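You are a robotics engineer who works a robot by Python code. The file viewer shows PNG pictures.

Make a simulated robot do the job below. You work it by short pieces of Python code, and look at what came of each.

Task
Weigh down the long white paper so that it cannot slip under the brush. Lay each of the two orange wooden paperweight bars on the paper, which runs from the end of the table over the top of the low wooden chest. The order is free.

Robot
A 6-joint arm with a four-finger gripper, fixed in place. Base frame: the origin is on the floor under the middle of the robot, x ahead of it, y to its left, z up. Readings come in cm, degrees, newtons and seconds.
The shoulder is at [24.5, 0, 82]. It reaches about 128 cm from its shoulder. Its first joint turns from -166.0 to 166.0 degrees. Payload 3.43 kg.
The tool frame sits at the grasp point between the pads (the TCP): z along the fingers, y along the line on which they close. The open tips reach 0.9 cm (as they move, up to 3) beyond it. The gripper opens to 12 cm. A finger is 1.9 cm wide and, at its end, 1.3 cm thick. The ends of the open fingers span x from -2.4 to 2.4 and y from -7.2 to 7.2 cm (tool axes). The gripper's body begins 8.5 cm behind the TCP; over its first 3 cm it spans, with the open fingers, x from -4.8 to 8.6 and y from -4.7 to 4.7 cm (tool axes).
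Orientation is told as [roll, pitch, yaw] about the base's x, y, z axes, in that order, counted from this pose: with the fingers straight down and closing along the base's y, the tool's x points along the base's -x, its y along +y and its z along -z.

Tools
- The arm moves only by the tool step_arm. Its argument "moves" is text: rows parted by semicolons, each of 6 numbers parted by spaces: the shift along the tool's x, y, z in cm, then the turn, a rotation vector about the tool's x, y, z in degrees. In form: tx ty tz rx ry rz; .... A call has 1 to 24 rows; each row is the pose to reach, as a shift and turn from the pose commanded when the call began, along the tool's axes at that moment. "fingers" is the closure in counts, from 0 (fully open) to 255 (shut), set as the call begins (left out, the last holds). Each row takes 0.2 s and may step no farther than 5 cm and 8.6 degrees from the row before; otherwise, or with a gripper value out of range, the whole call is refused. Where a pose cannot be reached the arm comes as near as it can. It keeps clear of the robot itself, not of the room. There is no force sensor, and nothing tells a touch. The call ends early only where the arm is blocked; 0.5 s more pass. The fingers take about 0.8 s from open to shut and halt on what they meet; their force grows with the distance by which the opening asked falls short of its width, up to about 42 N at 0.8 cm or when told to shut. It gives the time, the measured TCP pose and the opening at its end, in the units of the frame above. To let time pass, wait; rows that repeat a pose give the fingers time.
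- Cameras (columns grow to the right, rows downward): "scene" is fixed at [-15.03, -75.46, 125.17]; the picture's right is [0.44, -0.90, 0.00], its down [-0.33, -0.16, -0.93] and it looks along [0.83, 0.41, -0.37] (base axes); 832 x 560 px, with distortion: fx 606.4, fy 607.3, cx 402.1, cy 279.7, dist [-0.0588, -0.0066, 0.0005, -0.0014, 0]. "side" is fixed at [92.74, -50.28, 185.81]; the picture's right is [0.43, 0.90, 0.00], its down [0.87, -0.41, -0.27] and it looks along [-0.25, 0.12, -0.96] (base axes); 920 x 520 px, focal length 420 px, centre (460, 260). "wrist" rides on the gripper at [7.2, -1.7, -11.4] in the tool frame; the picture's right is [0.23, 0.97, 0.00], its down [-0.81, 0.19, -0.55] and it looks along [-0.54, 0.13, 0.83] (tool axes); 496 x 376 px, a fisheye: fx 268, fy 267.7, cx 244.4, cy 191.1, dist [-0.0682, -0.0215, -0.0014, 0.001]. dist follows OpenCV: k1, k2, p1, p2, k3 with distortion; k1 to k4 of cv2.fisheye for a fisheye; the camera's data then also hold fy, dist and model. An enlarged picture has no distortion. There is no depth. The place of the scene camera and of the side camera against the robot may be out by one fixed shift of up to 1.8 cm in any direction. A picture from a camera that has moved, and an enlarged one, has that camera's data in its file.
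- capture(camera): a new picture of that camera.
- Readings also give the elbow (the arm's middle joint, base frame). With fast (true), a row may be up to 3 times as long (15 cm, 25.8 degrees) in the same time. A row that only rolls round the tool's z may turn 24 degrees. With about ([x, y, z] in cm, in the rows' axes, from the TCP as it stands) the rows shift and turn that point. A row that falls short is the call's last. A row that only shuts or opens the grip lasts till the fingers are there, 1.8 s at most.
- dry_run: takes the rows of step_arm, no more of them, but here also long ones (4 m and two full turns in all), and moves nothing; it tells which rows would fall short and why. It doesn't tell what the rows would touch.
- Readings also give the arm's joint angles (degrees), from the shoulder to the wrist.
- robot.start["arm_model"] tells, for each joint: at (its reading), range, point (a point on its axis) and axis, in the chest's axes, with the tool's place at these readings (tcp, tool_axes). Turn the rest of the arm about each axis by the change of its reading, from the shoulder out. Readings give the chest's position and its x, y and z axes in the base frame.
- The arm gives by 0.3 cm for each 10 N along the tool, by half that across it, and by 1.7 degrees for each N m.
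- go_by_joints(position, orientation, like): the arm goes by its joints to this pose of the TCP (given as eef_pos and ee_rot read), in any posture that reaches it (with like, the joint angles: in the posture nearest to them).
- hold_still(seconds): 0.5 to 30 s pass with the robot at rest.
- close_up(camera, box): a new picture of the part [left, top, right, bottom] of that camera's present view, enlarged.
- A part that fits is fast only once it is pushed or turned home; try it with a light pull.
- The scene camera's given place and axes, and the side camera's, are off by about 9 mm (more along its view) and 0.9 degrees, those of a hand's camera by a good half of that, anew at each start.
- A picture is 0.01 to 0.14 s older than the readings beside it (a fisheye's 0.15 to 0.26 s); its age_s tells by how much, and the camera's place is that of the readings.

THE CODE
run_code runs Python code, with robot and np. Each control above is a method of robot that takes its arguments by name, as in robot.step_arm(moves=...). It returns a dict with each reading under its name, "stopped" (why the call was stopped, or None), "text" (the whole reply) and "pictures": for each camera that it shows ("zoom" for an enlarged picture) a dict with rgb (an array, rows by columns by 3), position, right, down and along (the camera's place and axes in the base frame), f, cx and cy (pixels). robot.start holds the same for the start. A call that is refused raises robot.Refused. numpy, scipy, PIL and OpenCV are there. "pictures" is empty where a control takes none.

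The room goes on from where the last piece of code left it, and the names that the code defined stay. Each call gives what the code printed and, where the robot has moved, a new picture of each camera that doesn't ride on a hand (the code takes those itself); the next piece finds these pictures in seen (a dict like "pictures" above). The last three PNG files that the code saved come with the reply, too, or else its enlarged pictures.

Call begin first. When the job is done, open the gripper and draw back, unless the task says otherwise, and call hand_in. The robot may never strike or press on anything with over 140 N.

Request:
begin()

```text
The code runs in /workdir/runs/start0.
time: 0.0
eef_pos: [39.89, -9.44, 110.82]
ee_rot: [-0.1, 0.1, 0.1]
width: 11.97
joint angles: [34.3, -43.3, 0.0, 66.9, 0.3, 89.4, -34.3]
elbow: [-3.72, 19.37, 118.32]
chest position: [25.55, 0.08, 81.72]
chest axes: [[0.9999, -0.0002, -0.0132], [0.0002, 1.0, 0.0], [0.0132, 0.0, 0.9999]]
at 0 s; pictures: scene, side
```

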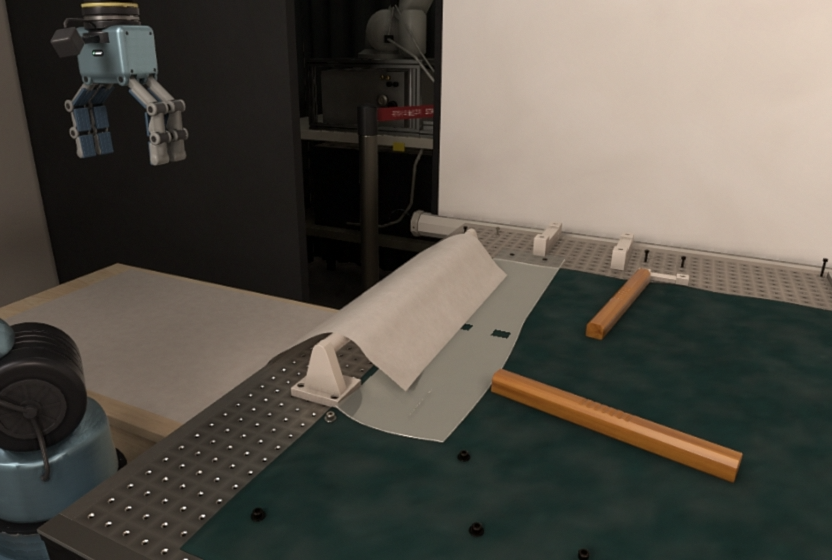

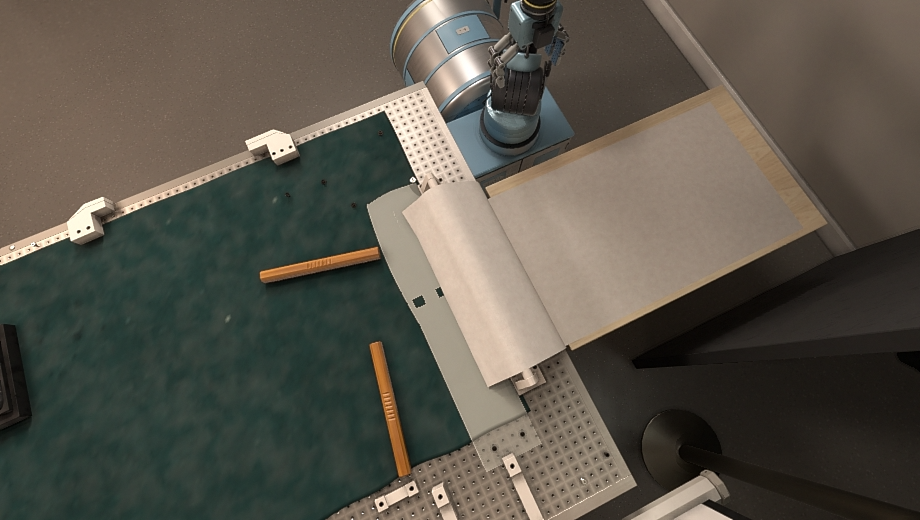

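```python
print({k:v for k,v in robot.start.items() if k not in('pictures',)})
for k,p in robot.start['pictures'].items():
    print(k,{a:b for a,b in p.items() if a!='rgb'})
r=robot.close_up(camera='side',box=[240,200,480,500])
r=robot.close_up(camera='side',box=[440,60,860,400])
r=robot.close_up(camera='scene',box=[440,220,800,520])
```

```text
{'stopped': None, 'text': 'time: 0.0\neef_pos: [39.89, -9.44, 110.82]\nee_rot: [-0.1, 0.1, 0.1]\nwidth: 11.97\njoint angles: [34.3, -43.3, 0.0, 66.9, 0.3, 89.4, -34.3]\nelbow: [-3.72, 19.37, 118.32]\nchest position: [25.55, 0.08, 81.72]\nchest axes: [[0.9999, -0.0002, -0.0132], [0.0002, 1.0, 0.0], [0.0132, 0.0, 0.9999]]', 'time': 0.0, 'eef_pos': [39.89, -9.44, 110.82], 'ee_rot': [-0.1, 0.1, 0.1], 'width': 11.97, 'joint angles': [34.3, -43.3, 0.0, 66.9, 0.3, 89.4, -34.3], 'elbow': [-3.72, 19.37, 118.32], 'chest position': [25.55, 0.08, 81.72], 'chest axes': [[0.9999, -0.0002, -0.0132], [0.0002, 1.0, 0.0], [0.0132, 0.0, 0.9999]], 'arm_model': {'at': [34.33, -43.27, 0.0, 66.85, 0.3, 89.37, -34.31], 'range': [[-164.0, 164.0], [-52.0, 84.0], [0.0, 0.0], [28.0, 167.0], [-164.0, 164.0], [-115.0, 115.0], [-172.0, 172.0]], 'point': [[-0.87, 0.0, -15.66], [-1.08, 0.0, 0.34], [-9.69, 5.77, 11.11], [-29.76, 19.25, 36.24], [3.56, -3.66, 54.05], [11.82, -9.29, 54.16], [11.98, -9.31, 47.66]], 'axis': [[0.0132, 0.0, -0.9999], [0.0, 0.0, 0.0], [0.0, 0.0, 0.0], [0.0, 0.0, 0.0], [0.8258, -0.5639, 0.0109], [0.5638, 0.8258, 0.0127], [0.0252, -0.0018, -0.9997]], 'slides': [False, False, False, False, False, False, False], 'tcp': [12.43, -9.34, 29.87], 'tool_axes': [[-0.9997, 0.0004, -0.0252], [0.0004, 1.0, -0.0018], [0.0252, -0.0018, -0.9997]]}}
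scene {'position': array([-15.03, -75.46, 125.17]), 'right': array([ 0.4417, -0.8972,  0.    ]), 'down': array([-0.3325, -0.1637, -0.9288]), 'along': array([ 0.8333,  0.4103, -0.3706]), 'f': 606.4, 'cx': 402.1, 'cy': 279.7, 'fy': 607.3, 'dist': array([-0.0588, -0.0066,  0.0005, -0.0014,  0.    ]), 'model': 'radial', 'age_s': 0.104}
wrist {'position': array([ 32.61, -11.04, 122.16]), 'right': array([-2.287e-01,  9.735e-01, -4.000e-04]), 'down': array([0.8123, 0.191 , 0.5511]), 'along': array([ 0.5366,  0.1258, -0.8343]), 'f': 268.0, 'cx': 244.4, 'cy': 191.1, 'fy': 267.7, 'dist': array([-0.0682, -0.0215, -0.0014,  0.001 ]), 'model': 'fisheye', 'age_s': 0.231}
side {'position': array([ 92.74, -50.28, 185.81]), 'right': array([0.4292, 0.9032, 0.    ]), 'down': array([ 0.8689, -0.4129, -0.2731]), 'along': array([-0.2467,  0.1172, -0.962 ]), 'f': 419.7, 'cx': 460.0, 'cy': 260.0, 'age_s': 0.102}
at 0 s; pictures: 002_zoom.png, 003_zoom.png, 004_zoom.png
```

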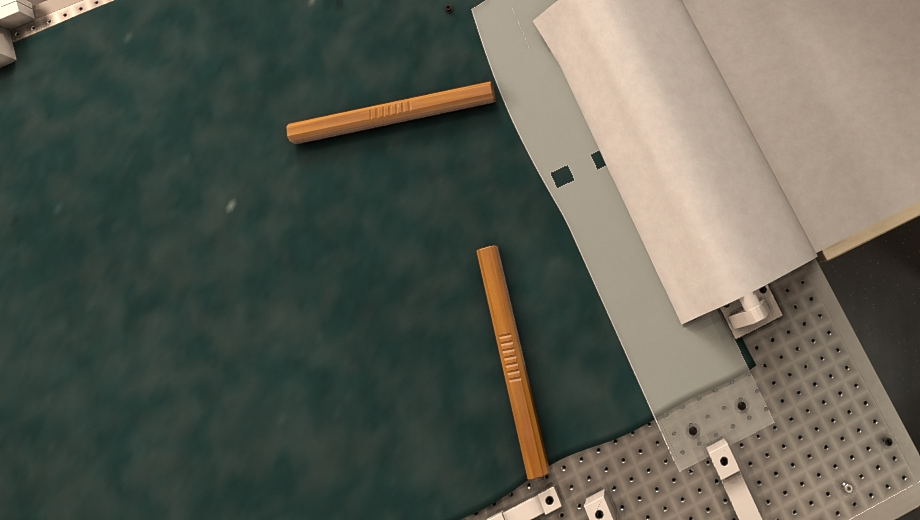

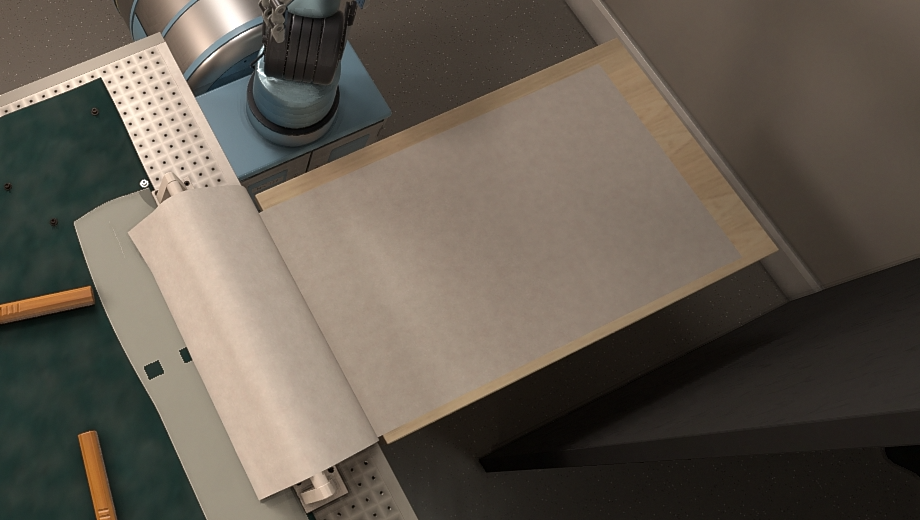

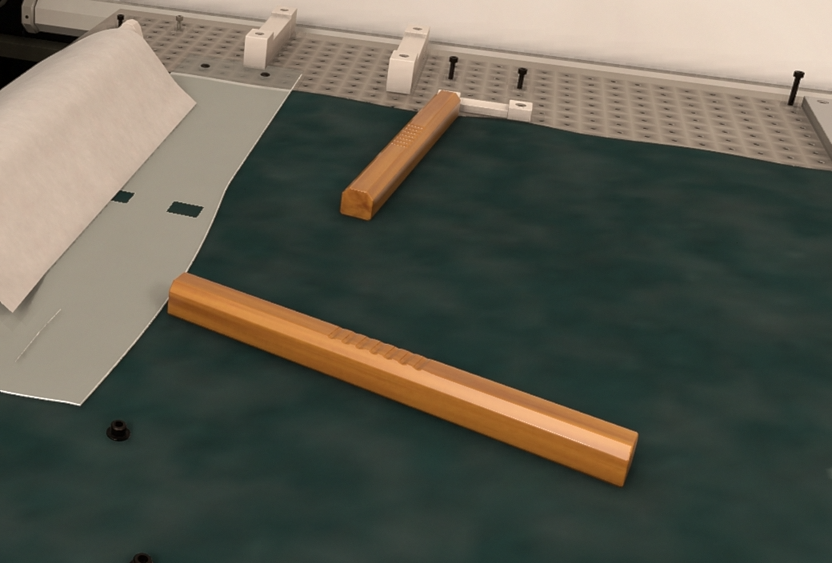

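```python
import cv2
from PIL import Image
from scipy.spatial.transform import Rotation as Rot
def ray(p,u,v):
    fx=p['f'];fy=p.get('fy',fx)
    K=np.array([[fx,0,p['cx']],[0,fy,p['cy']],[0,0,1.]])
    pt=np.array([[[u,v]]],float)
    m=p.get('model')
    if m=='fisheye': x,y=cv2.fisheye.undistortPoints(pt,K,np.array(p['dist'],float))[0,0]
    elif m=='radial': x,y=cv2.undistortPoints(pt,K,np.array(p['dist'],float))[0,0]
    else: x,y=(u-p['cx'])/fx,(v-p['cy'])/fy
    d=x*np.array(p['right'])+y*np.array(p['down'])+np.array(p['along'])
    return np.array(p['position'],float),d/np.linalg.norm(d)
def proj(p,P):
    P=np.atleast_2d(np.array(P,float))-p['position']
    c=np.stack([P@p['right'],P@p['down'],P@p['along']],1)
    fx=p['f'];fy=p.get('fy',fx)
    K=np.array([[fx,0,p['cx']],[0,fy,p['cy']],[0,0,1.]])
    m=p.get('model')
    if m=='fisheye': return cv2.fisheye.projectPoints(c[None],np.zeros(3),np.zeros(3),K,np.array(p['dist'],float))[0][0]
    d=np.array(p['dist'],float) if m=='radial' else np.zeros(5)
    return cv2.projectPoints(c,np.zeros(3),np.zeros(3),K,d)[0][:,0]
def atz(p,u,v,z):
    o,d=ray(p,u,v); return o+d*(z-o[2])/d[2]
def tri(*obs):
    A=np.zeros((3,3));b=np.zeros(3);rs=[]
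    for p,u,v in obs:
        o,d=ray(p,u,v);M=np.eye(3)-np.outer(d,d);A+=M;b+=M@o;rs.append((o,M))
    X=np.linalg.solve(A,b)
    return X.round(2),[round(float(np.linalg.norm(M@(X-o))),2) for o,M in rs]
S=robot.start['pictures'];sc=S['scene'];sd=S['side']
print('barA near end',tri((sc,497,376),(sd,379,253)))
print('barA far end',tri((sc,740,458),(sd,261,277)))
print('barB near',tri((sc,594,325),(sd,376,343)))
print('barB far',tri((sc,646,270),(sd,404,474)))
print('chest far corner',tri((sc,120,264),(sd,827,223)))
print('paper corner',tri((sc,407,391),(sd,402,212)),tri((sc,507,275),(sd,489,386)))
print('screw',tri((sc,464,456),(sd,354,205)),tri((sc,477,528),(sd,324,182)),tri((sc,258,514),(sd,381,134)))
print('hole',tri((sc,501,334),(sd,419,302)))
Image.fromarray(S['wrist']['rgb']).save('w.png')
r=robot.close_up(camera='scene',box=[0,220,420,500]);Image.fromarray(r['pictures']['zoom']['rgb']).save('z.png')
```

```text
barA near end (array([ 55.45, -55.5 ,  82.2 ]), [0.22, 0.22])
barA far end (array([ 48.85, -85.18,  82.95]), [0.24, 0.24])
barB near (array([ 76.41, -64.84,  82.78]), [0.16, 0.16])
barB far (array([105.68, -70.01,  83.09]), [0.22, 0.22])
chest far corner (array([99.27, 74.51, 62.56]), [0.66, 0.66])
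paper corner (array([ 47.32, -45.68,  81.69]), [0.18, 0.18]) (array([ 97.07, -44.35,  80.55]), [0.33, 0.33])
screw (array([ 39.4 , -56.69,  80.49]), [0.05, 0.05]) (array([ 29.48, -61.75,  80.45]), [0.06, 0.06]) (array([ 21.78, -41.36,  80.07]), [0.42, 0.42])
hole (array([ 71.19, -51.29,  80.52]), [0.32, 0.32])
at 0 s; pictures: w.png, z.png
```

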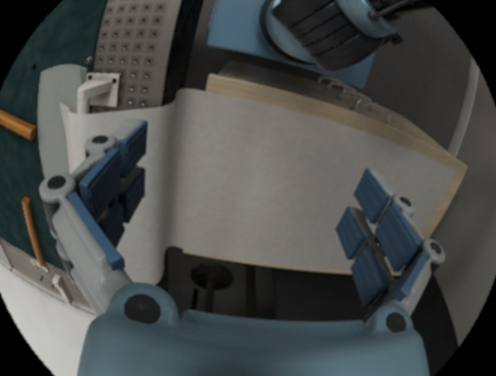

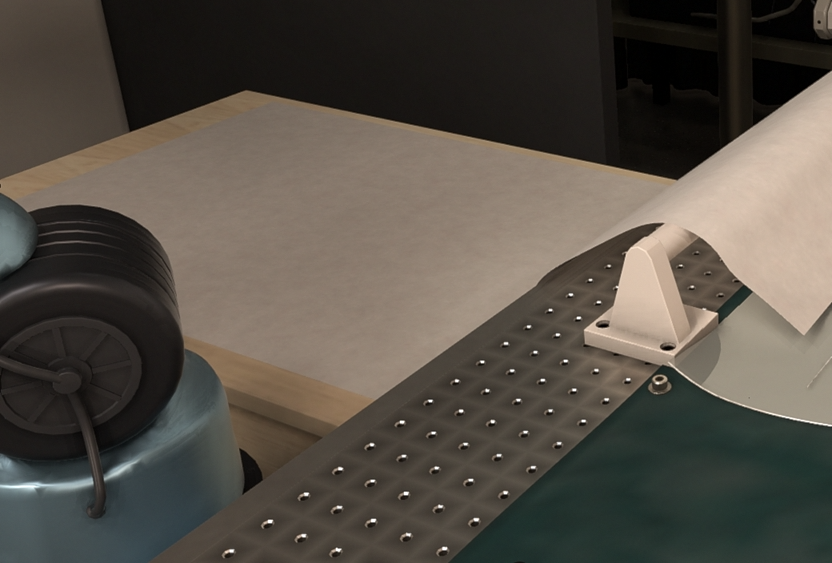

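```python
R0=np.diag([-1.,1,-1])
def Rof(rpy): return Rot.from_euler('xyz',rpy,degrees=True).as_matrix()@R0
state={'r':robot.start}
def pose():
    r=state['r'];return np.array(r['eef_pos'],float),Rof(r['ee_rot'])
def show(r): print({k:r[k] for k in('time','eef_pos','ee_rot','width','joint angles','elbow','stopped') if k in r})
def rows_to(pos,rpy,step=3.0,astep=5.0):
    p,R=pose();Rt=Rof(rpy)
    d=R.T@(np.array(pos,float)-p);w=Rot.from_matrix(R.T@Rt).as_rotvec(degrees=True)
    n=max(1,int(np.ceil(max(np.linalg.norm(d)/step,np.linalg.norm(w)/astep))))
    return d,w,n
def fmt(rows): return '; '.join(' '.join('%.3f'%x for x in r) for r in rows)
def dry(pos,rpy):
    d,w,n=rows_to(pos,rpy);n=min(n,12)
    return robot.dry_run(moves=fmt([np.r_[d,w]*(i+1)/n for i in range(n)]))['text']
def move(pos,rpy,step=3.0,astep=5.0,fingers=None,quiet=False):
    for _ in range(8):
        d,w,n=rows_to(pos,rpy,step,astep)
        # eased profile
        full=n<=21
        frac=1.0 if full else 21/n
        m=min(n,21)
        inc=np.array([1.]*m) if m<2 else np.array([.5]+[1.]*(m-1)+[.5])
        s=np.cumsum(inc)/inc.sum()*frac
        kw={} if fingers is None else {'fingers':fingers}
        r=robot.step_arm(moves=fmt([np.r_[d,w]*t for t in s]),**kw);state['r']=r
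        if r['stopped']: print('STOP',r['text']);break
        if full:break
    if not quiet: show(r)
    return r
def grip(c,n=6):
    r=robot.step_arm(moves=fmt([np.zeros(6)]*n),fingers=c);state['r']=r;show(r);return r
def wrist(name=None,scale=2):
    p=robot.capture(camera='wrist')['pictures']['wrist']
    if name: Image.fromarray(p['rgb']).resize((496*scale,376*scale),Image.LANCZOS).save(name)
    return p
print(dry([55,-45,110],[0,0,-60]))
print(dry([52,-70,100],[0,0,-102.5]))
for z in (62,63):
    print([atz(sd,u,v,z).round(1) for u,v in [(488,189),(723,85),(827,223),(572,350),(712,101),(806,229)]])
```

```text
every row is in reach
every row is in reach
[array([ 43.4, -16.8,  62. ]), array([43.1, 74.6, 62. ]), array([99.6, 74.3, 62. ]), array([ 99.3, -17.6,  62. ]), array([46.9, 67.4, 62. ]), array([98.4, 67. , 62. ])]
[array([ 43.8, -17.1,  63. ]), array([43.5, 73.6, 63. ]), array([99.5, 73.2, 63. ]), array([ 99.3, -17.8,  63. ]), array([47.2, 66.4, 63. ]), array([98.3, 66.1, 63. ])]
at 0 s; pictures: scene, side
```

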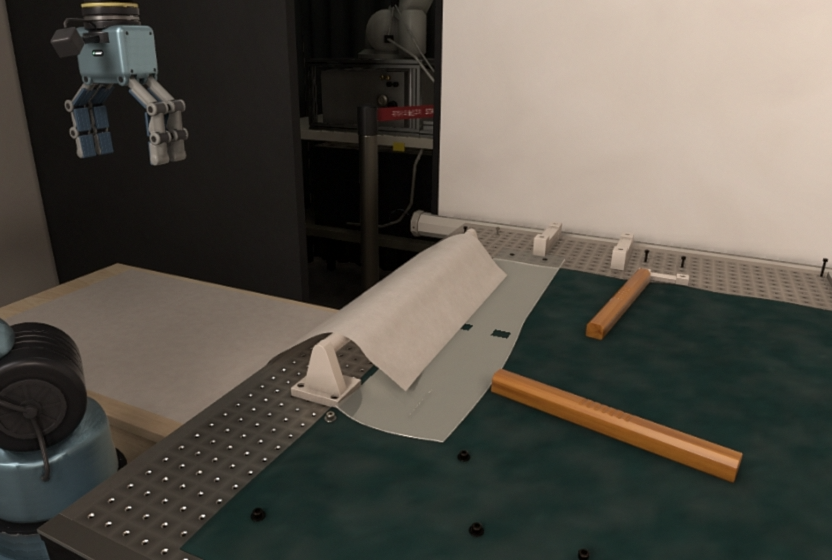

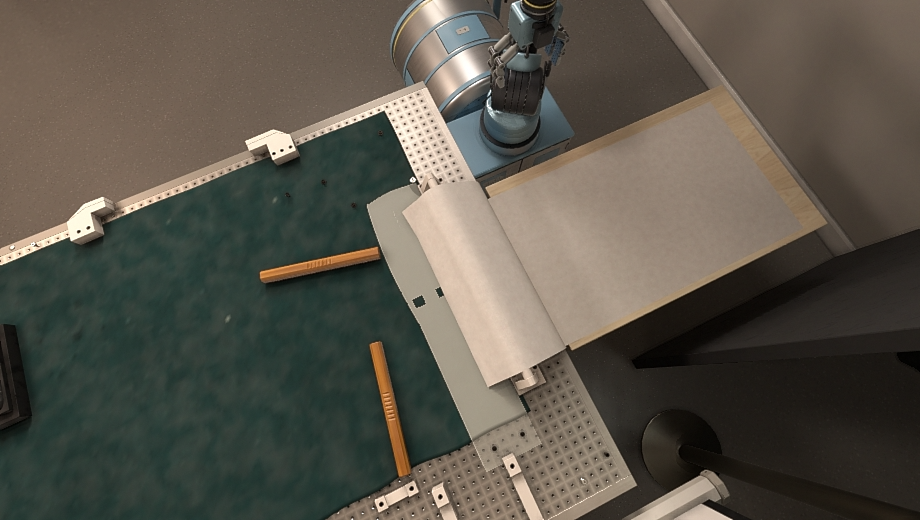

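```python
print(atz(sd,636,362,0),atz(sd,680,447,0))
move([62,10,108],[0,0,0]);W1=wrist('w1.png')
move([62,45,100],[0,0,30]);W2=wrist('w2.png')
```

```text
[118.84033912  21.19972778   0.        ] [155.39620852  19.44884753   0.        ]
{'time': 3.3, 'eef_pos': [61.97, 10.11, 108.15], 'ee_rot': [-0.1, 0.1, 0.1], 'width': 11.97, 'joint angles': [-15.8, -19.7, 0.0, 84.2, -0.3, 89.4, 15.8], 'elbow': [8.33, -4.54, 128.81], 'stopped': None}
{'time': 6.5, 'eef_pos': [62.04, 44.92, 100.12], 'ee_rot': [0.0, -0.2, 29.6], 'width': 11.97, 'joint angles': [-51.5, 4.3, 0.0, 98.4, -0.7, 89.3, 21.9], 'elbow': [26.75, 3.05, 131.59], 'stopped': None}
at 6 s; pictures: scene, side, w1.png, w2.png
```

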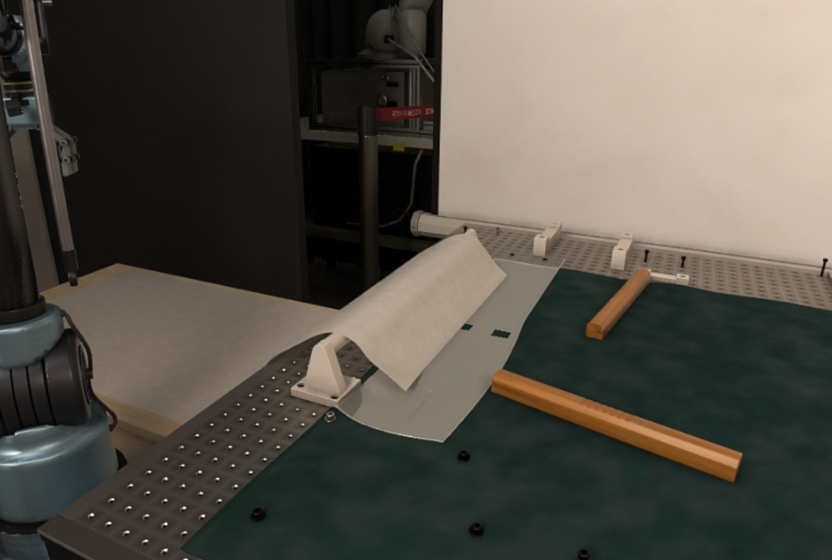

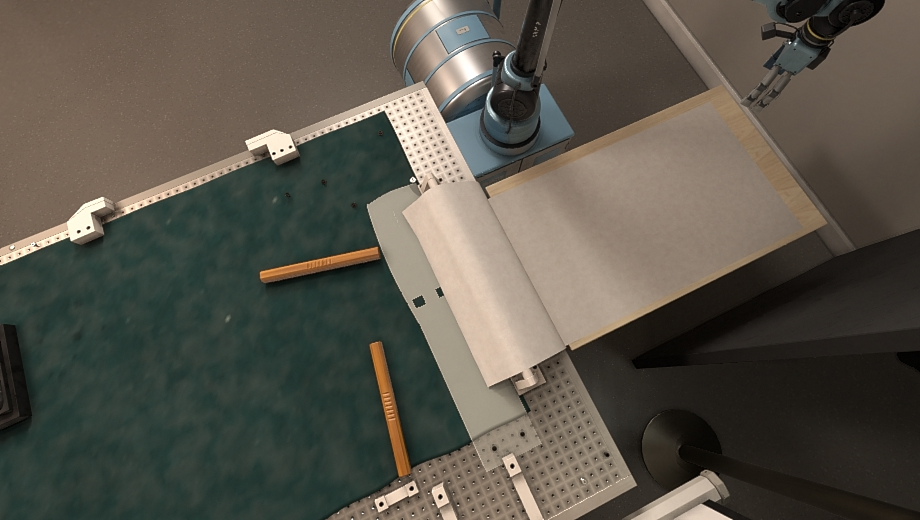

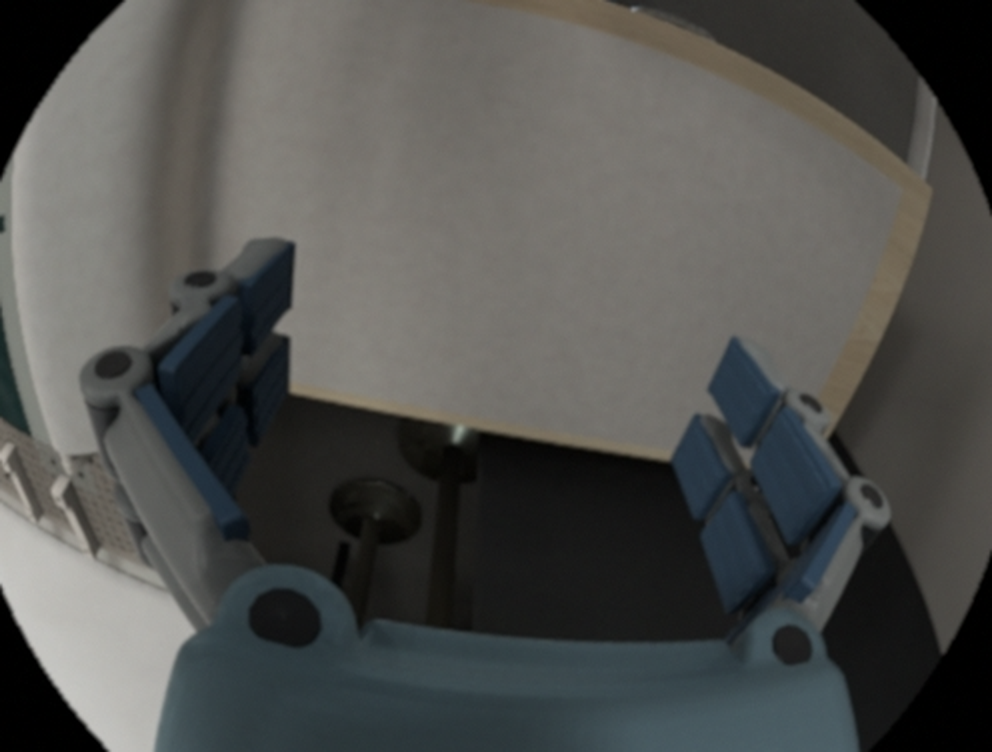

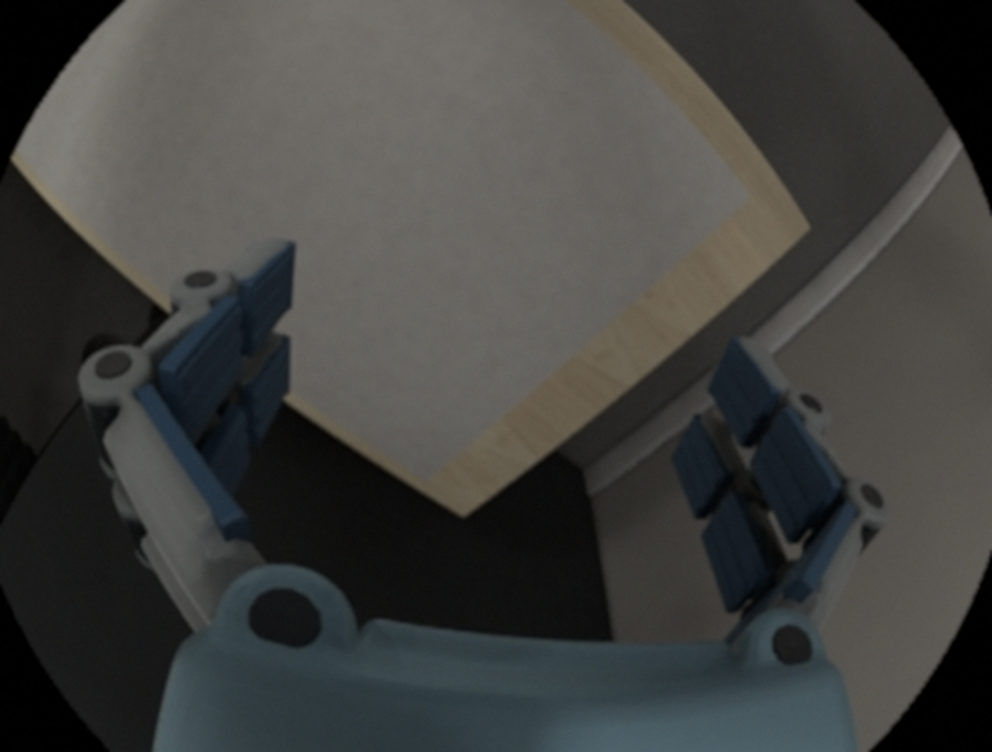

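```python
def o(p,u,v,s=2): return (p,(u+.5)/s-.5,(v+.5)/s-.5)
print('near corner',tri(o(W1,932,189),o(W2,811,227)),tri(o(W1,932,189),o(W2,811,227),(sd,723,85),(S['wrist'],467,166)))
print('far corner',tri(o(W2,465,518),(sd,827,223),(sc,120,264)))
print('paper corner',tri(o(W1,903,183),o(W2,750,195)))
move([55,55,82],[0,0,30]);W3=wrist('w1.png')
move([82,52,82],[0,0,30]);W4=wrist('w2.png')
```

```text
near corner (array([41.87, 72.55, 64.53]), [0.06, 0.06]) (array([41.79, 74.63, 62.28]), [0.57, 0.76, 1.33, 0.37])
far corner (array([99.29, 74.77, 62.41]), [0.17, 0.73, 0.62])
paper corner (array([45.37, 65.13, 64.07]), [0.57, 0.57])
{'time': 8.6, 'eef_pos': [54.8, 55.02, 81.87], 'ee_rot': [-0.2, 0.1, 30.1], 'width': 11.97, 'joint angles': [-62.3, 16.8, 0.0, 121.0, -0.7, 89.8, 32.2], 'elbow': [30.91, 12.65, 129.68], 'stopped': None}
{'time': 11.2, 'eef_pos': [82.05, 51.93, 81.99], 'ee_rot': [0.2, 0.1, 30.0], 'width': 11.97, 'joint angles': [-42.7, 31.2, 0.0, 112.9, -0.3, 89.5, 12.6], 'elbow': [43.85, 17.78, 124.67], 'stopped': None}
at 11 s; pictures: scene, side, w1.png, w2.png
```

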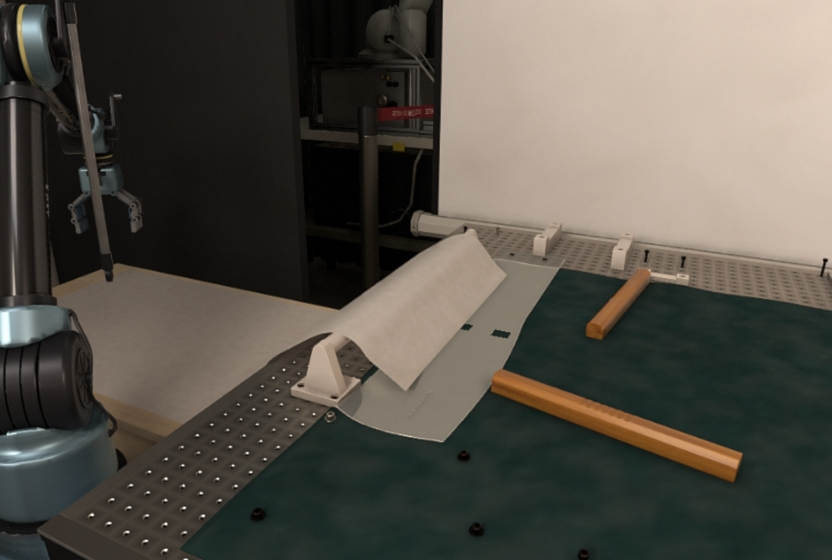

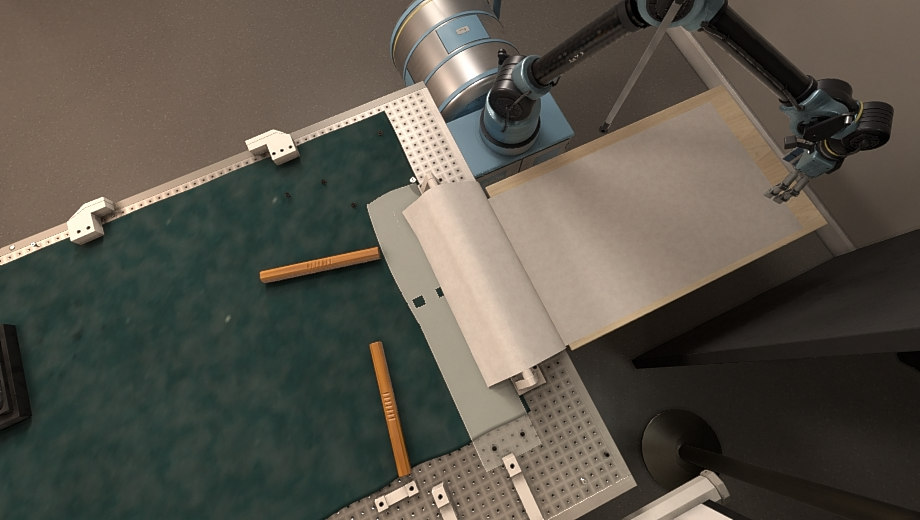

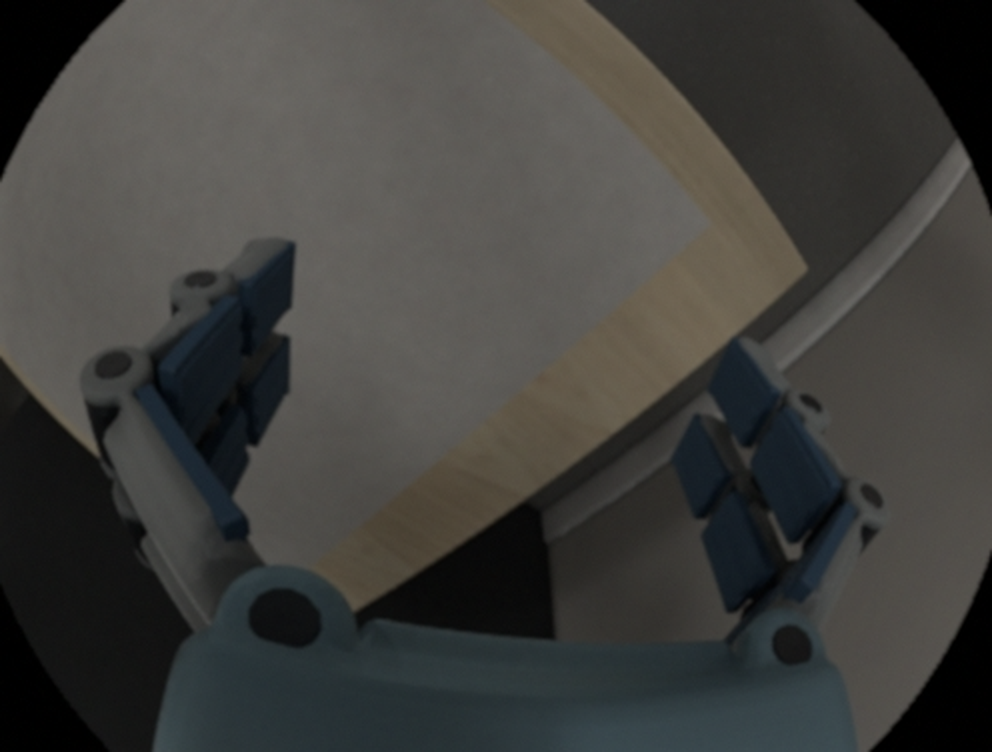

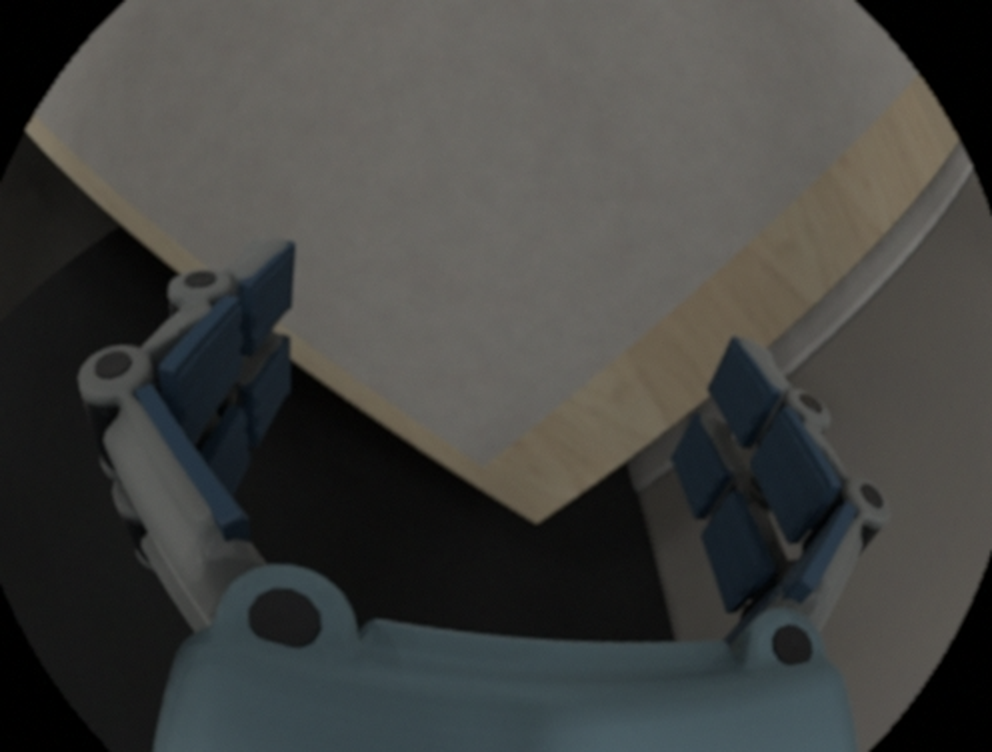

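```python
print('near corner',tri(o(W1,932,189),o(W2,811,227),o(W3,809,268)),tri(o(W2,811,227),o(W3,809,268)))
print('far corner',tri(o(W2,465,518),o(W4,537,525)))
print('paper corner',tri(o(W2,750,195),o(W3,711,222)),tri(o(W2,423,479),o(W4,481,465)))
print('rod end',tri((sc,109,277),(sd,604,130)),'rod top',tri((sc,72,5),(sd,680,3)))
move([75,20,82],[0,0,0]);W5=wrist('w1.png')
move([75,5,100],[0,0,-50]);W6=wrist('w2.png')
```

```text
near corner (array([41.97, 72.13, 64.82]), [0.11, 0.17, 0.22]) (array([40.94, 74.86, 61.03]), [0.11, 0.11])
far corner (array([102.11,  77.3 ,  59.14]), [0.1, 0.1])
paper corner (array([45.82, 65.19, 63.53]), [0.09, 0.09]) (array([99.85, 67.76, 59.32]), [0.08, 0.08])
rod end (array([50.36, 13.44, 86.23]), [0.73, 0.73]) rod top (array([ 51.54,  11.63, 129.45]), [1.8, 1.8])
{'time': 14.2, 'eef_pos': [75.15, 20.0, 81.97], 'ee_rot': [0.2, -0.3, 0.2], 'width': 11.97, 'joint angles': [-22.1, 6.9, 0.0, 123.2, -0.3, 88.9, 21.8], 'elbow': [30.15, 2.17, 131.67], 'stopped': None}
{'time': 16.9, 'eef_pos': [74.95, 5.0, 99.85], 'ee_rot': [-0.1, 0.2, -50.1], 'width': 11.97, 'joint angles': [-5.8, -5.2, 0.0, 98.4, 0.0, 89.5, 55.9], 'elbow': [20.08, -0.83, 131.65], 'stopped': None}
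at 17 s; pictures: scene, side, w1.png, w2.png
```

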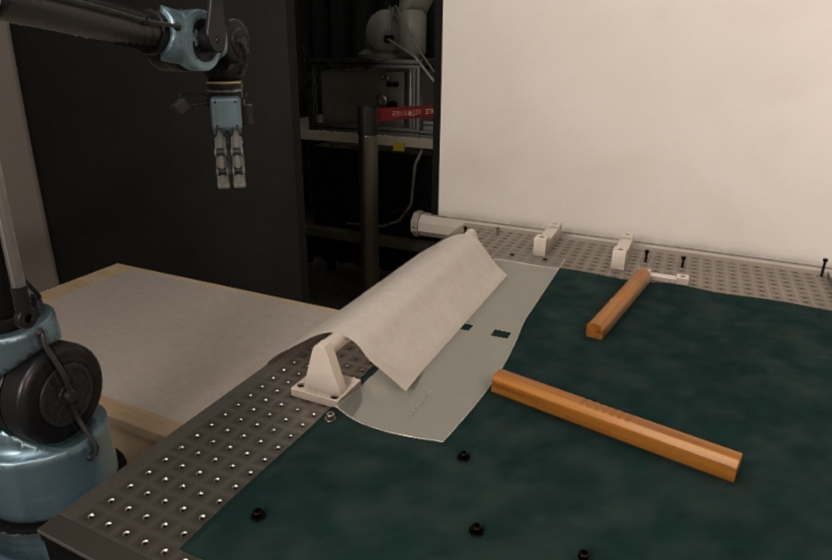

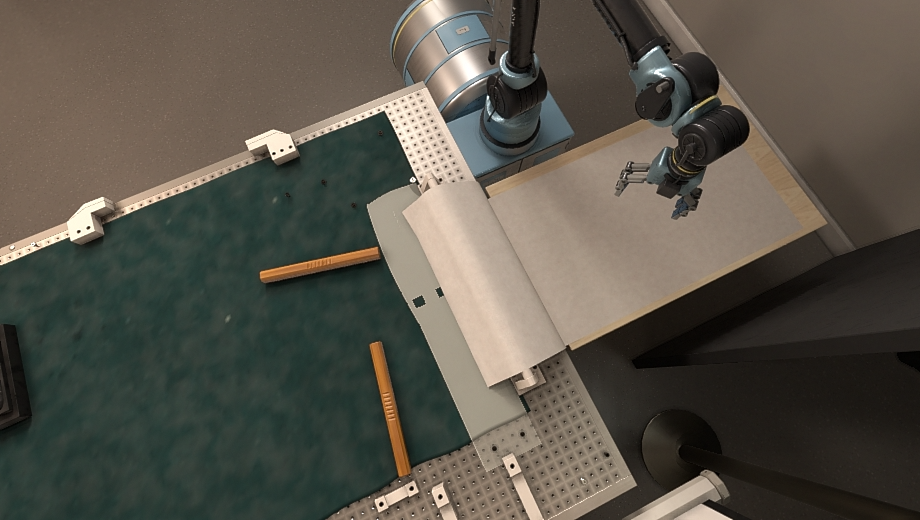

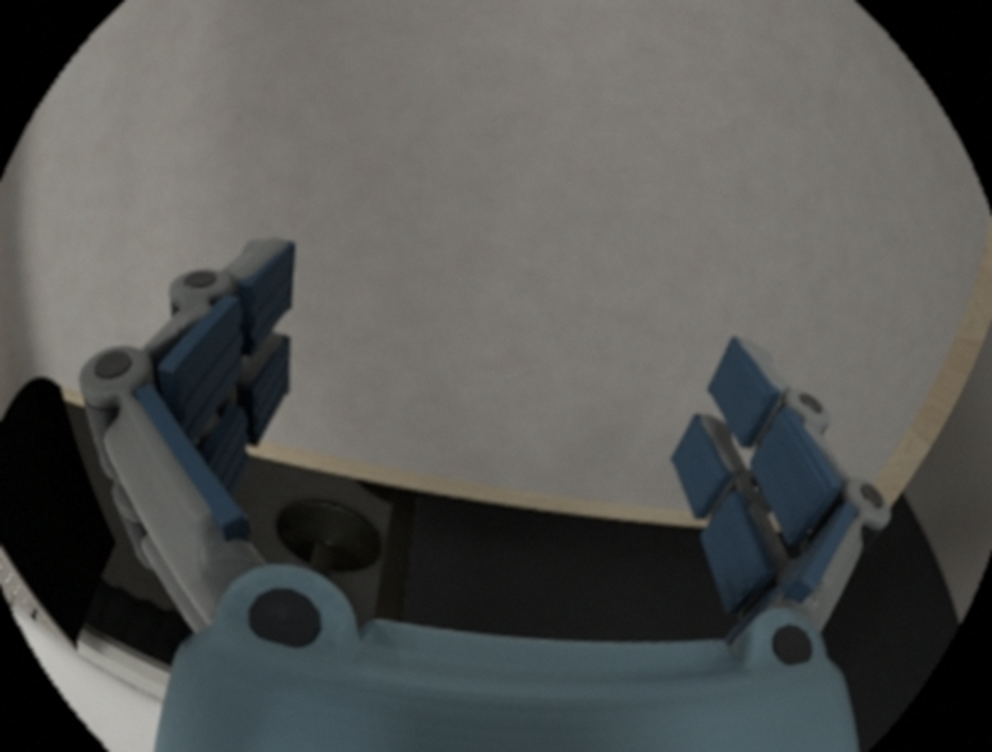

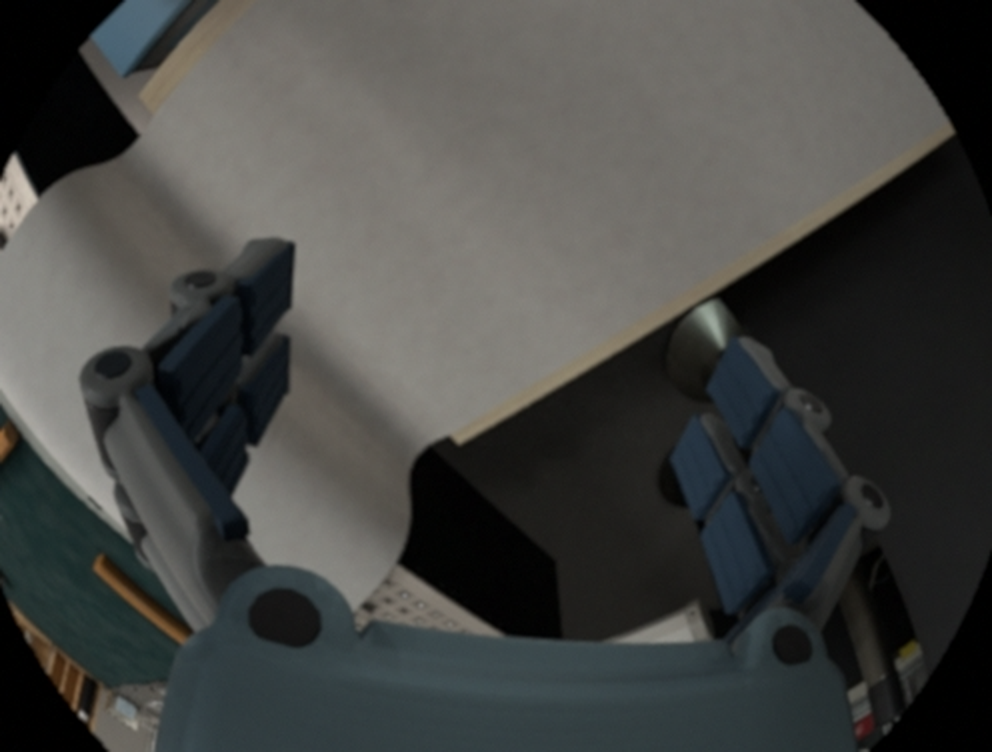

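```python
print('rod end',tri((sc,20,322),(sd,493,57)))
P6=dict(seen)
move([66,-35,110],[0,0,-70]);W7=wrist('w1.png')
move([53,-66,103],[0,0,-102.5]);W8=wrist('w2.png')
```

```text
rod end (array([22.2 , -6.93, 94.07]), [0.54, 0.54])
{'time': 20.6, 'eef_pos': [66.02, -34.78, 110.1], 'ee_rot': [0.0, -0.1, -69.9], 'width': 11.97, 'joint angles': [41.3, -1.5, 0.0, 85.4, 0.5, 89.4, 28.7], 'elbow': [23.73, 0.67, 131.64], 'stopped': None}
{'time': 23.7, 'eef_pos': [52.99, -66.05, 103.24], 'ee_rot': [0.0, -0.2, -102.5], 'width': 11.97, 'joint angles': [67.9, 20.0, 0.0, 90.7, 0.6, 89.6, 34.6], 'elbow': [30.7, -15.89, 128.79], 'stopped': None}
at 24 s; pictures: scene, side, w1.png, w2.png
```

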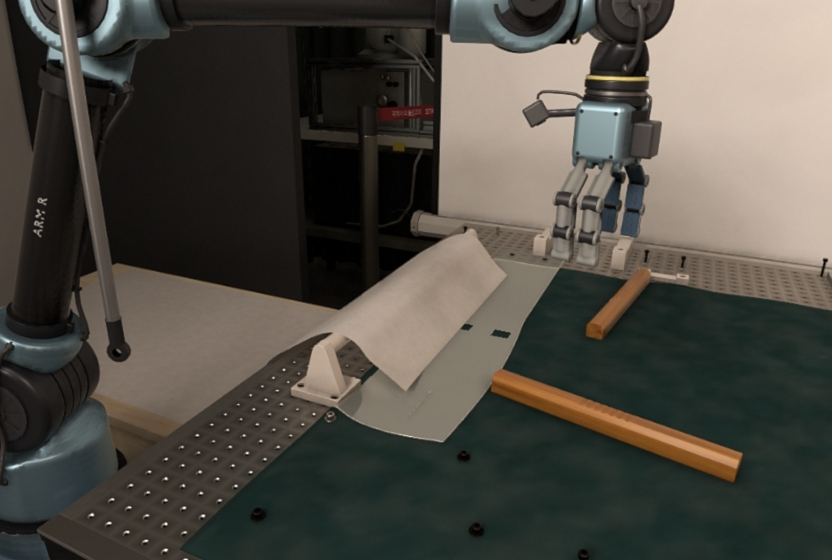

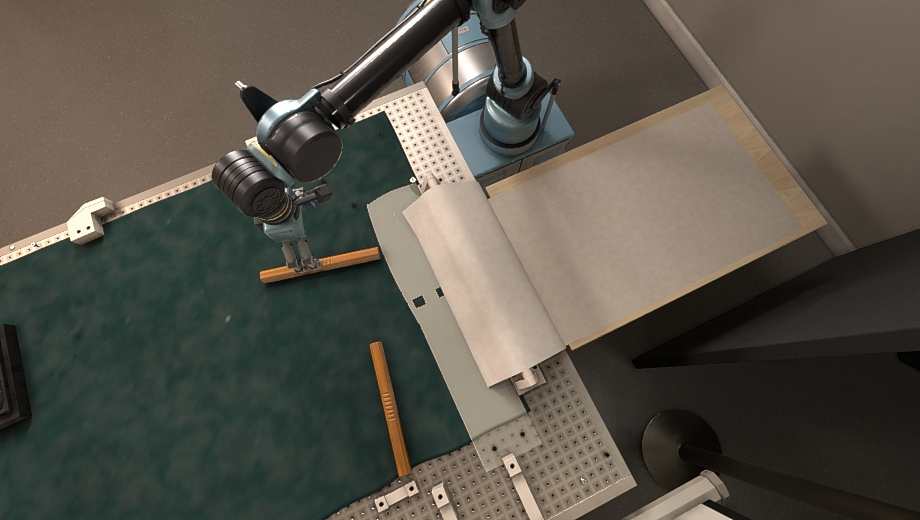

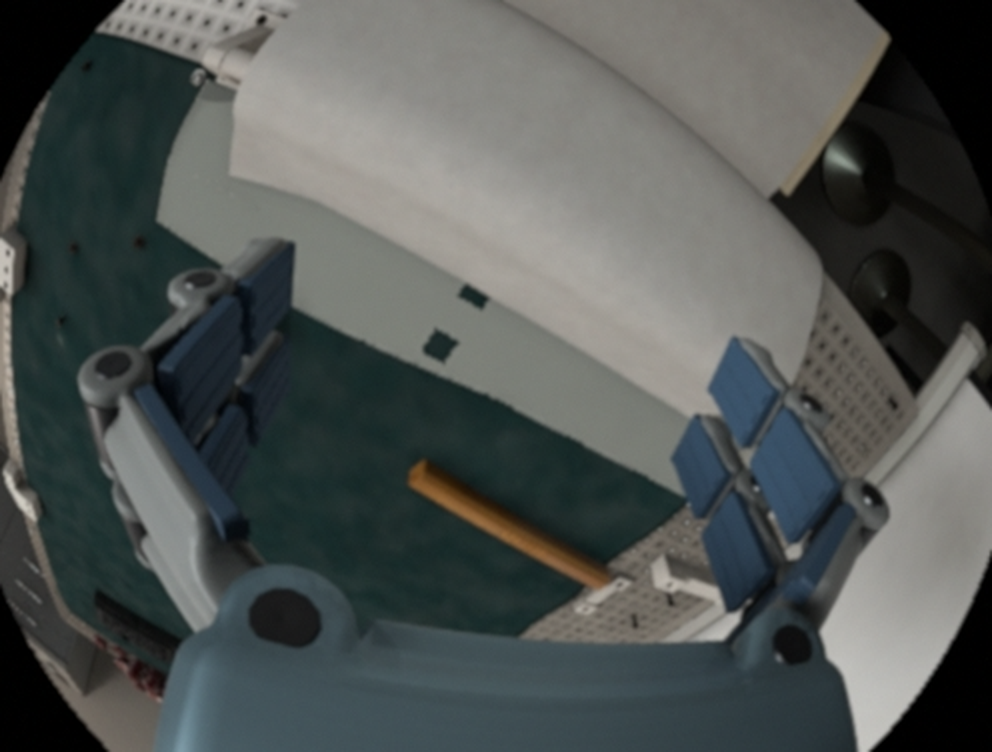

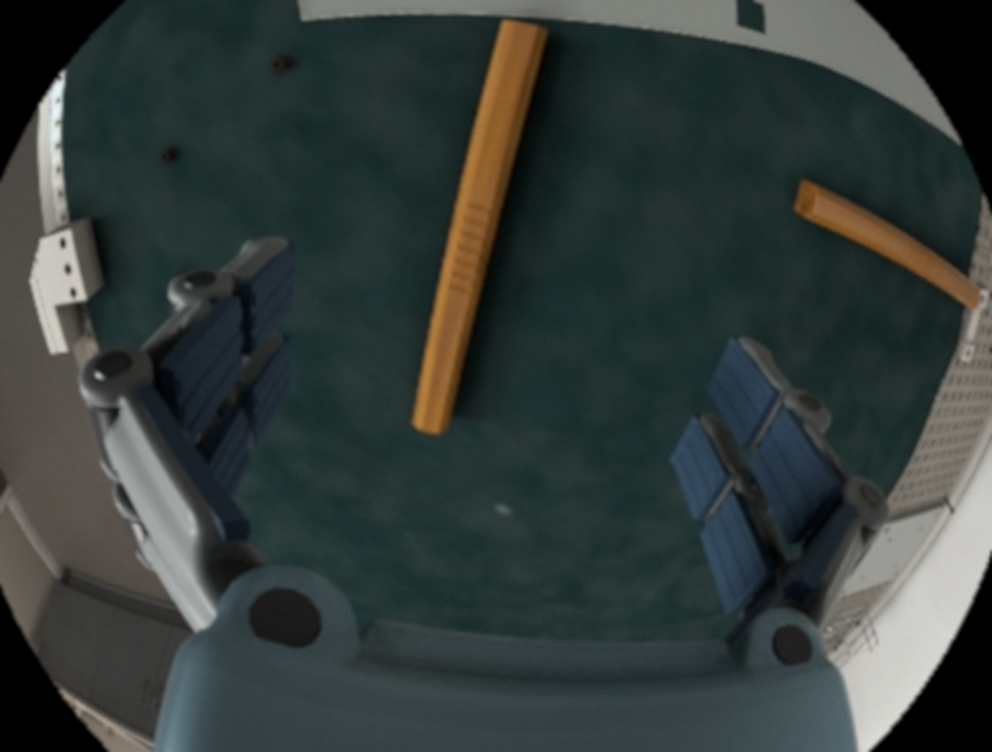

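```python
from scipy.optimize import least_squares
print('rod end',tri((sc,119,352),(sd,456,92)))
W0=S['wrist']
for w in (W0,W1,W2,W3,W4,W5,W6,W7,W8): w['kind']='w'
sc['kind']='sc';sd['kind']='sd'
def adj(p,x):
    q=dict(p);M=np.array([p['right'],p['down'],p['along']]).T
    M2=M@Rot.from_rotvec(x[3:],degrees=True).as_matrix()
    q['position']=np.array(p['position'])+M@x[:3]
    q['right'],q['down'],q['along']=M2.T
    return q
F={
'hole':[(sc,501,334),(sd,419,302),o(W7,440,346)],
's1':[(sc,464,456),(sd,354,205),o(W7,140,242),o(W8,282,64)],
's2':[(sc,477,528),(sd,324,182),o(W7,74,247),o(W8,170,155)],
's3':[(sc,258,514),(sd,381,134),o(W7,87,66)],
'sheet':[(sc,443,442),(sd,367,205),o(W7,157,218),o(W8,301,21)],
'pc':[(sc,407,391),(sd,402,212),o(W7,230,175)],
'c_fr':[(sd,572,350),o(W6,459,444),o(W7,788,195)],
'c_nl':[(sd,723,85),o(W1,932,189),o(W2,811,227),o(W3,809,268),(W0,467,166)],
'c_fl':[(sd,827,223),(sc,120,264),o(W2,465,518),o(W4,537,525)],
'p_nl':[o(W1,903,183),o(W2,750,195),o(W3,711,222)],
'p_fl':[o(W2,423,479),o(W4,481,465)],
'spot':[(sd,227,319),o(W8,503,509)],
}
def BA(F,flat=('c_fr','c_nl','c_fl','p_nl','p_fl')):
    names=list(F);X0=np.array([tri(*F[n])[0] for n in names])
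    def unpack(x): return {'w':x[:6],'sc':x[6:12],'sd':x[12:18]},x[18:].reshape(-1,3)
    def res(x):
        C,X=unpack(x);r=[]
        for n,P in zip(names,X):
            for p,u,v in F[n]: r+=list((proj(adj(p,C[p['kind']]),P)[0]-[u,v])/0.8)
        r+=list(C['w']/[.35,.35,.35,.4,.4,.4])
        for k in('sc','sd'): r+=list(C[k]/[1,1,1.3,.7,.7,.7])
        z=np.array([X[names.index(n)][2] for n in flat]);r+=list((z-z.mean())/.1)
        return np.array(r)
    s=least_squares(res,np.r_[np.zeros(18),X0.ravel()],loss='soft_l1')
    C,X=unpack(s.x);cov=np.linalg.inv(s.jac.T@s.jac);sg=np.sqrt(np.diag(cov))[18:].reshape(-1,3)
    for k in C: print(k,C[k].round(2))
    for n,P,g in zip(names,X,sg): print(n,P.round(2),g.round(2),[(proj(adj(p,C[p['kind']]),P)[0]-[u,v]).round(1).tolist() for p,u,v in F[n]])
    return C,dict(zip(names,X))
C,X=BA(F)
print([atz(adj(sd,C['sd']),u,v,80).round(1) for u,v in [(424,83),(636,485),(412,186),(438,175)]])
```

```text
rod end (array([ 25.84, -19.38,  91.33]), [0.65, 0.65])
w [ 0.43  0.06 -0.11 -0.02 -0.79  0.27]
sc [-0.29  0.94  1.48  0.4   0.15  0.21]
sd [ 0.66  0.08  0.14  0.31 -0.14 -0.32]
hole [ 71.09 -50.77  80.3 ] [0.37 0.29 0.5 ] [[0.6, -0.1], [0.8, -0.1], [-0.2, -0.3]]
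s1 [ 39.25 -56.33  80.47] [0.26 0.23 0.46] [[0.0, -0.1], [0.1, 0.3], [-0.4, -0.4], [0.1, 0.2]]
s2 [ 29.28 -61.39  80.6 ] [0.26 0.25 0.47] [[-0.4, -0.0], [-0.2, -0.0], [-0.3, 0.2], [0.6, 0.3]]
s3 [ 21.66 -41.28  80.52] [0.26 0.25 0.49] [[0.4, 0.1], [0.1, -0.9], [0.0, -0.5]]
sheet [ 40.64 -53.16  80.42] [0.25 0.23 0.46] [[-0.2, 0.1], [-0.1, 0.1], [-0.3, 0.4], [0.2, -0.2]]
pc [ 47.24 -45.36  81.57] [0.28 0.23 0.45] [[-0.1, 0.0], [0.3, 0.6], [-0.4, -0.0]]
c_fr [ 98.59 -17.38  63.92] [0.39 0.39 0.51] [[-0.5, -0.2], [0.8, -0.0], [-0.3, 0.2]]
c_nl [42.13 72.89 63.89] [0.39 0.45 0.52] [[-2.3, -0.6], [0.2, -1.1], [-0.2, -0.5], [-0.4, 1.7], [1.3, 0.5]]
c_fl [98.74 73.13 63.92] [0.47 0.55 0.53] [[0.5, 0.8], [-0.1, -0.0], [-1.8, 0.1], [0.9, -0.6]]
p_nl [45.94 65.09 63.9 ] [0.34 0.38 0.53] [[-0.5, 1.2], [0.7, -1.1], [-0.1, 0.2]]
p_fl [96.91 65.   63.9 ] [0.43 0.45 0.53] [[-0.8, 1.2], [0.4, -0.4]]
spot [ 54.36 -96.6   79.86] [0.46 0.6  0.67] [[-0.1, -0.1], [0.1, -0.0]]
[array([ 10.9, -23.2,  80. ]), array([130.3, -23.2,  80. ]), array([ 40.4, -39.8,  80. ]), array([ 40.4, -31.9,  80. ])]
at 24 s; pictures: none, as the robot has not moved
```

```python
def A(p,kind): 
    p['kind']=kind; return adj(p,C[kind])
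r=robot.close_up(camera='wrist',box=[140,0,340,230]);ZW=r['pictures']['zoom'];Image.fromarray(ZW['rgb']).save('a.png');print(ZW['rgb'].shape)
r=robot.close_up(camera='scene',box=[520,140,700,290]);Z0=r['pictures']['zoom'];print(Z0['rgb'].shape);Image.fromarray(Z0['rgb']).save('b.png')
grip(150,5);grip(200,5)
r=robot.close_up(camera='scene',box=[520,140,700,290]);Z1=r['pictures']['zoom'];Image.fromarray(Z1['rgb']).save('c.png')
print({k:v for k,v in Z1.items() if k!='rgb'})
```

```text
(496, 496, 3)
(563, 832, 3)
{'time': 25.2, 'eef_pos': [52.94, -66.02, 103.26], 'ee_rot': [0.1, -0.1, -102.5], 'width': 4.99, 'joint angles': [67.9, 20.0, 0.0, 90.7, 0.7, 89.6, 34.6], 'elbow': [30.7, -15.89, 128.79], 'stopped': None}
{'time': 26.6, 'eef_pos': [52.98, -66.06, 103.28], 'ee_rot': [0.1, -0.1, -102.5], 'width': 2.58, 'joint angles': [67.9, 20.1, 0.0, 90.6, 0.6, 89.6, 34.6], 'elbow': [30.7, -15.89, 128.79], 'stopped': None}
{'position': array([-15.03, -75.46, 125.17]), 'right': array([ 0.4417, -0.8972,  0.    ]), 'down': array([-0.3325, -0.1637, -0.9288]), 'along': array([ 0.8333,  0.4103, -0.3706]), 'f': 2234.4, 'cx': -362.7, 'cy': 524.9, 'age_s': 0.09}
at 27 s; pictures: scene, side, a.png, b.png, c.png
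```

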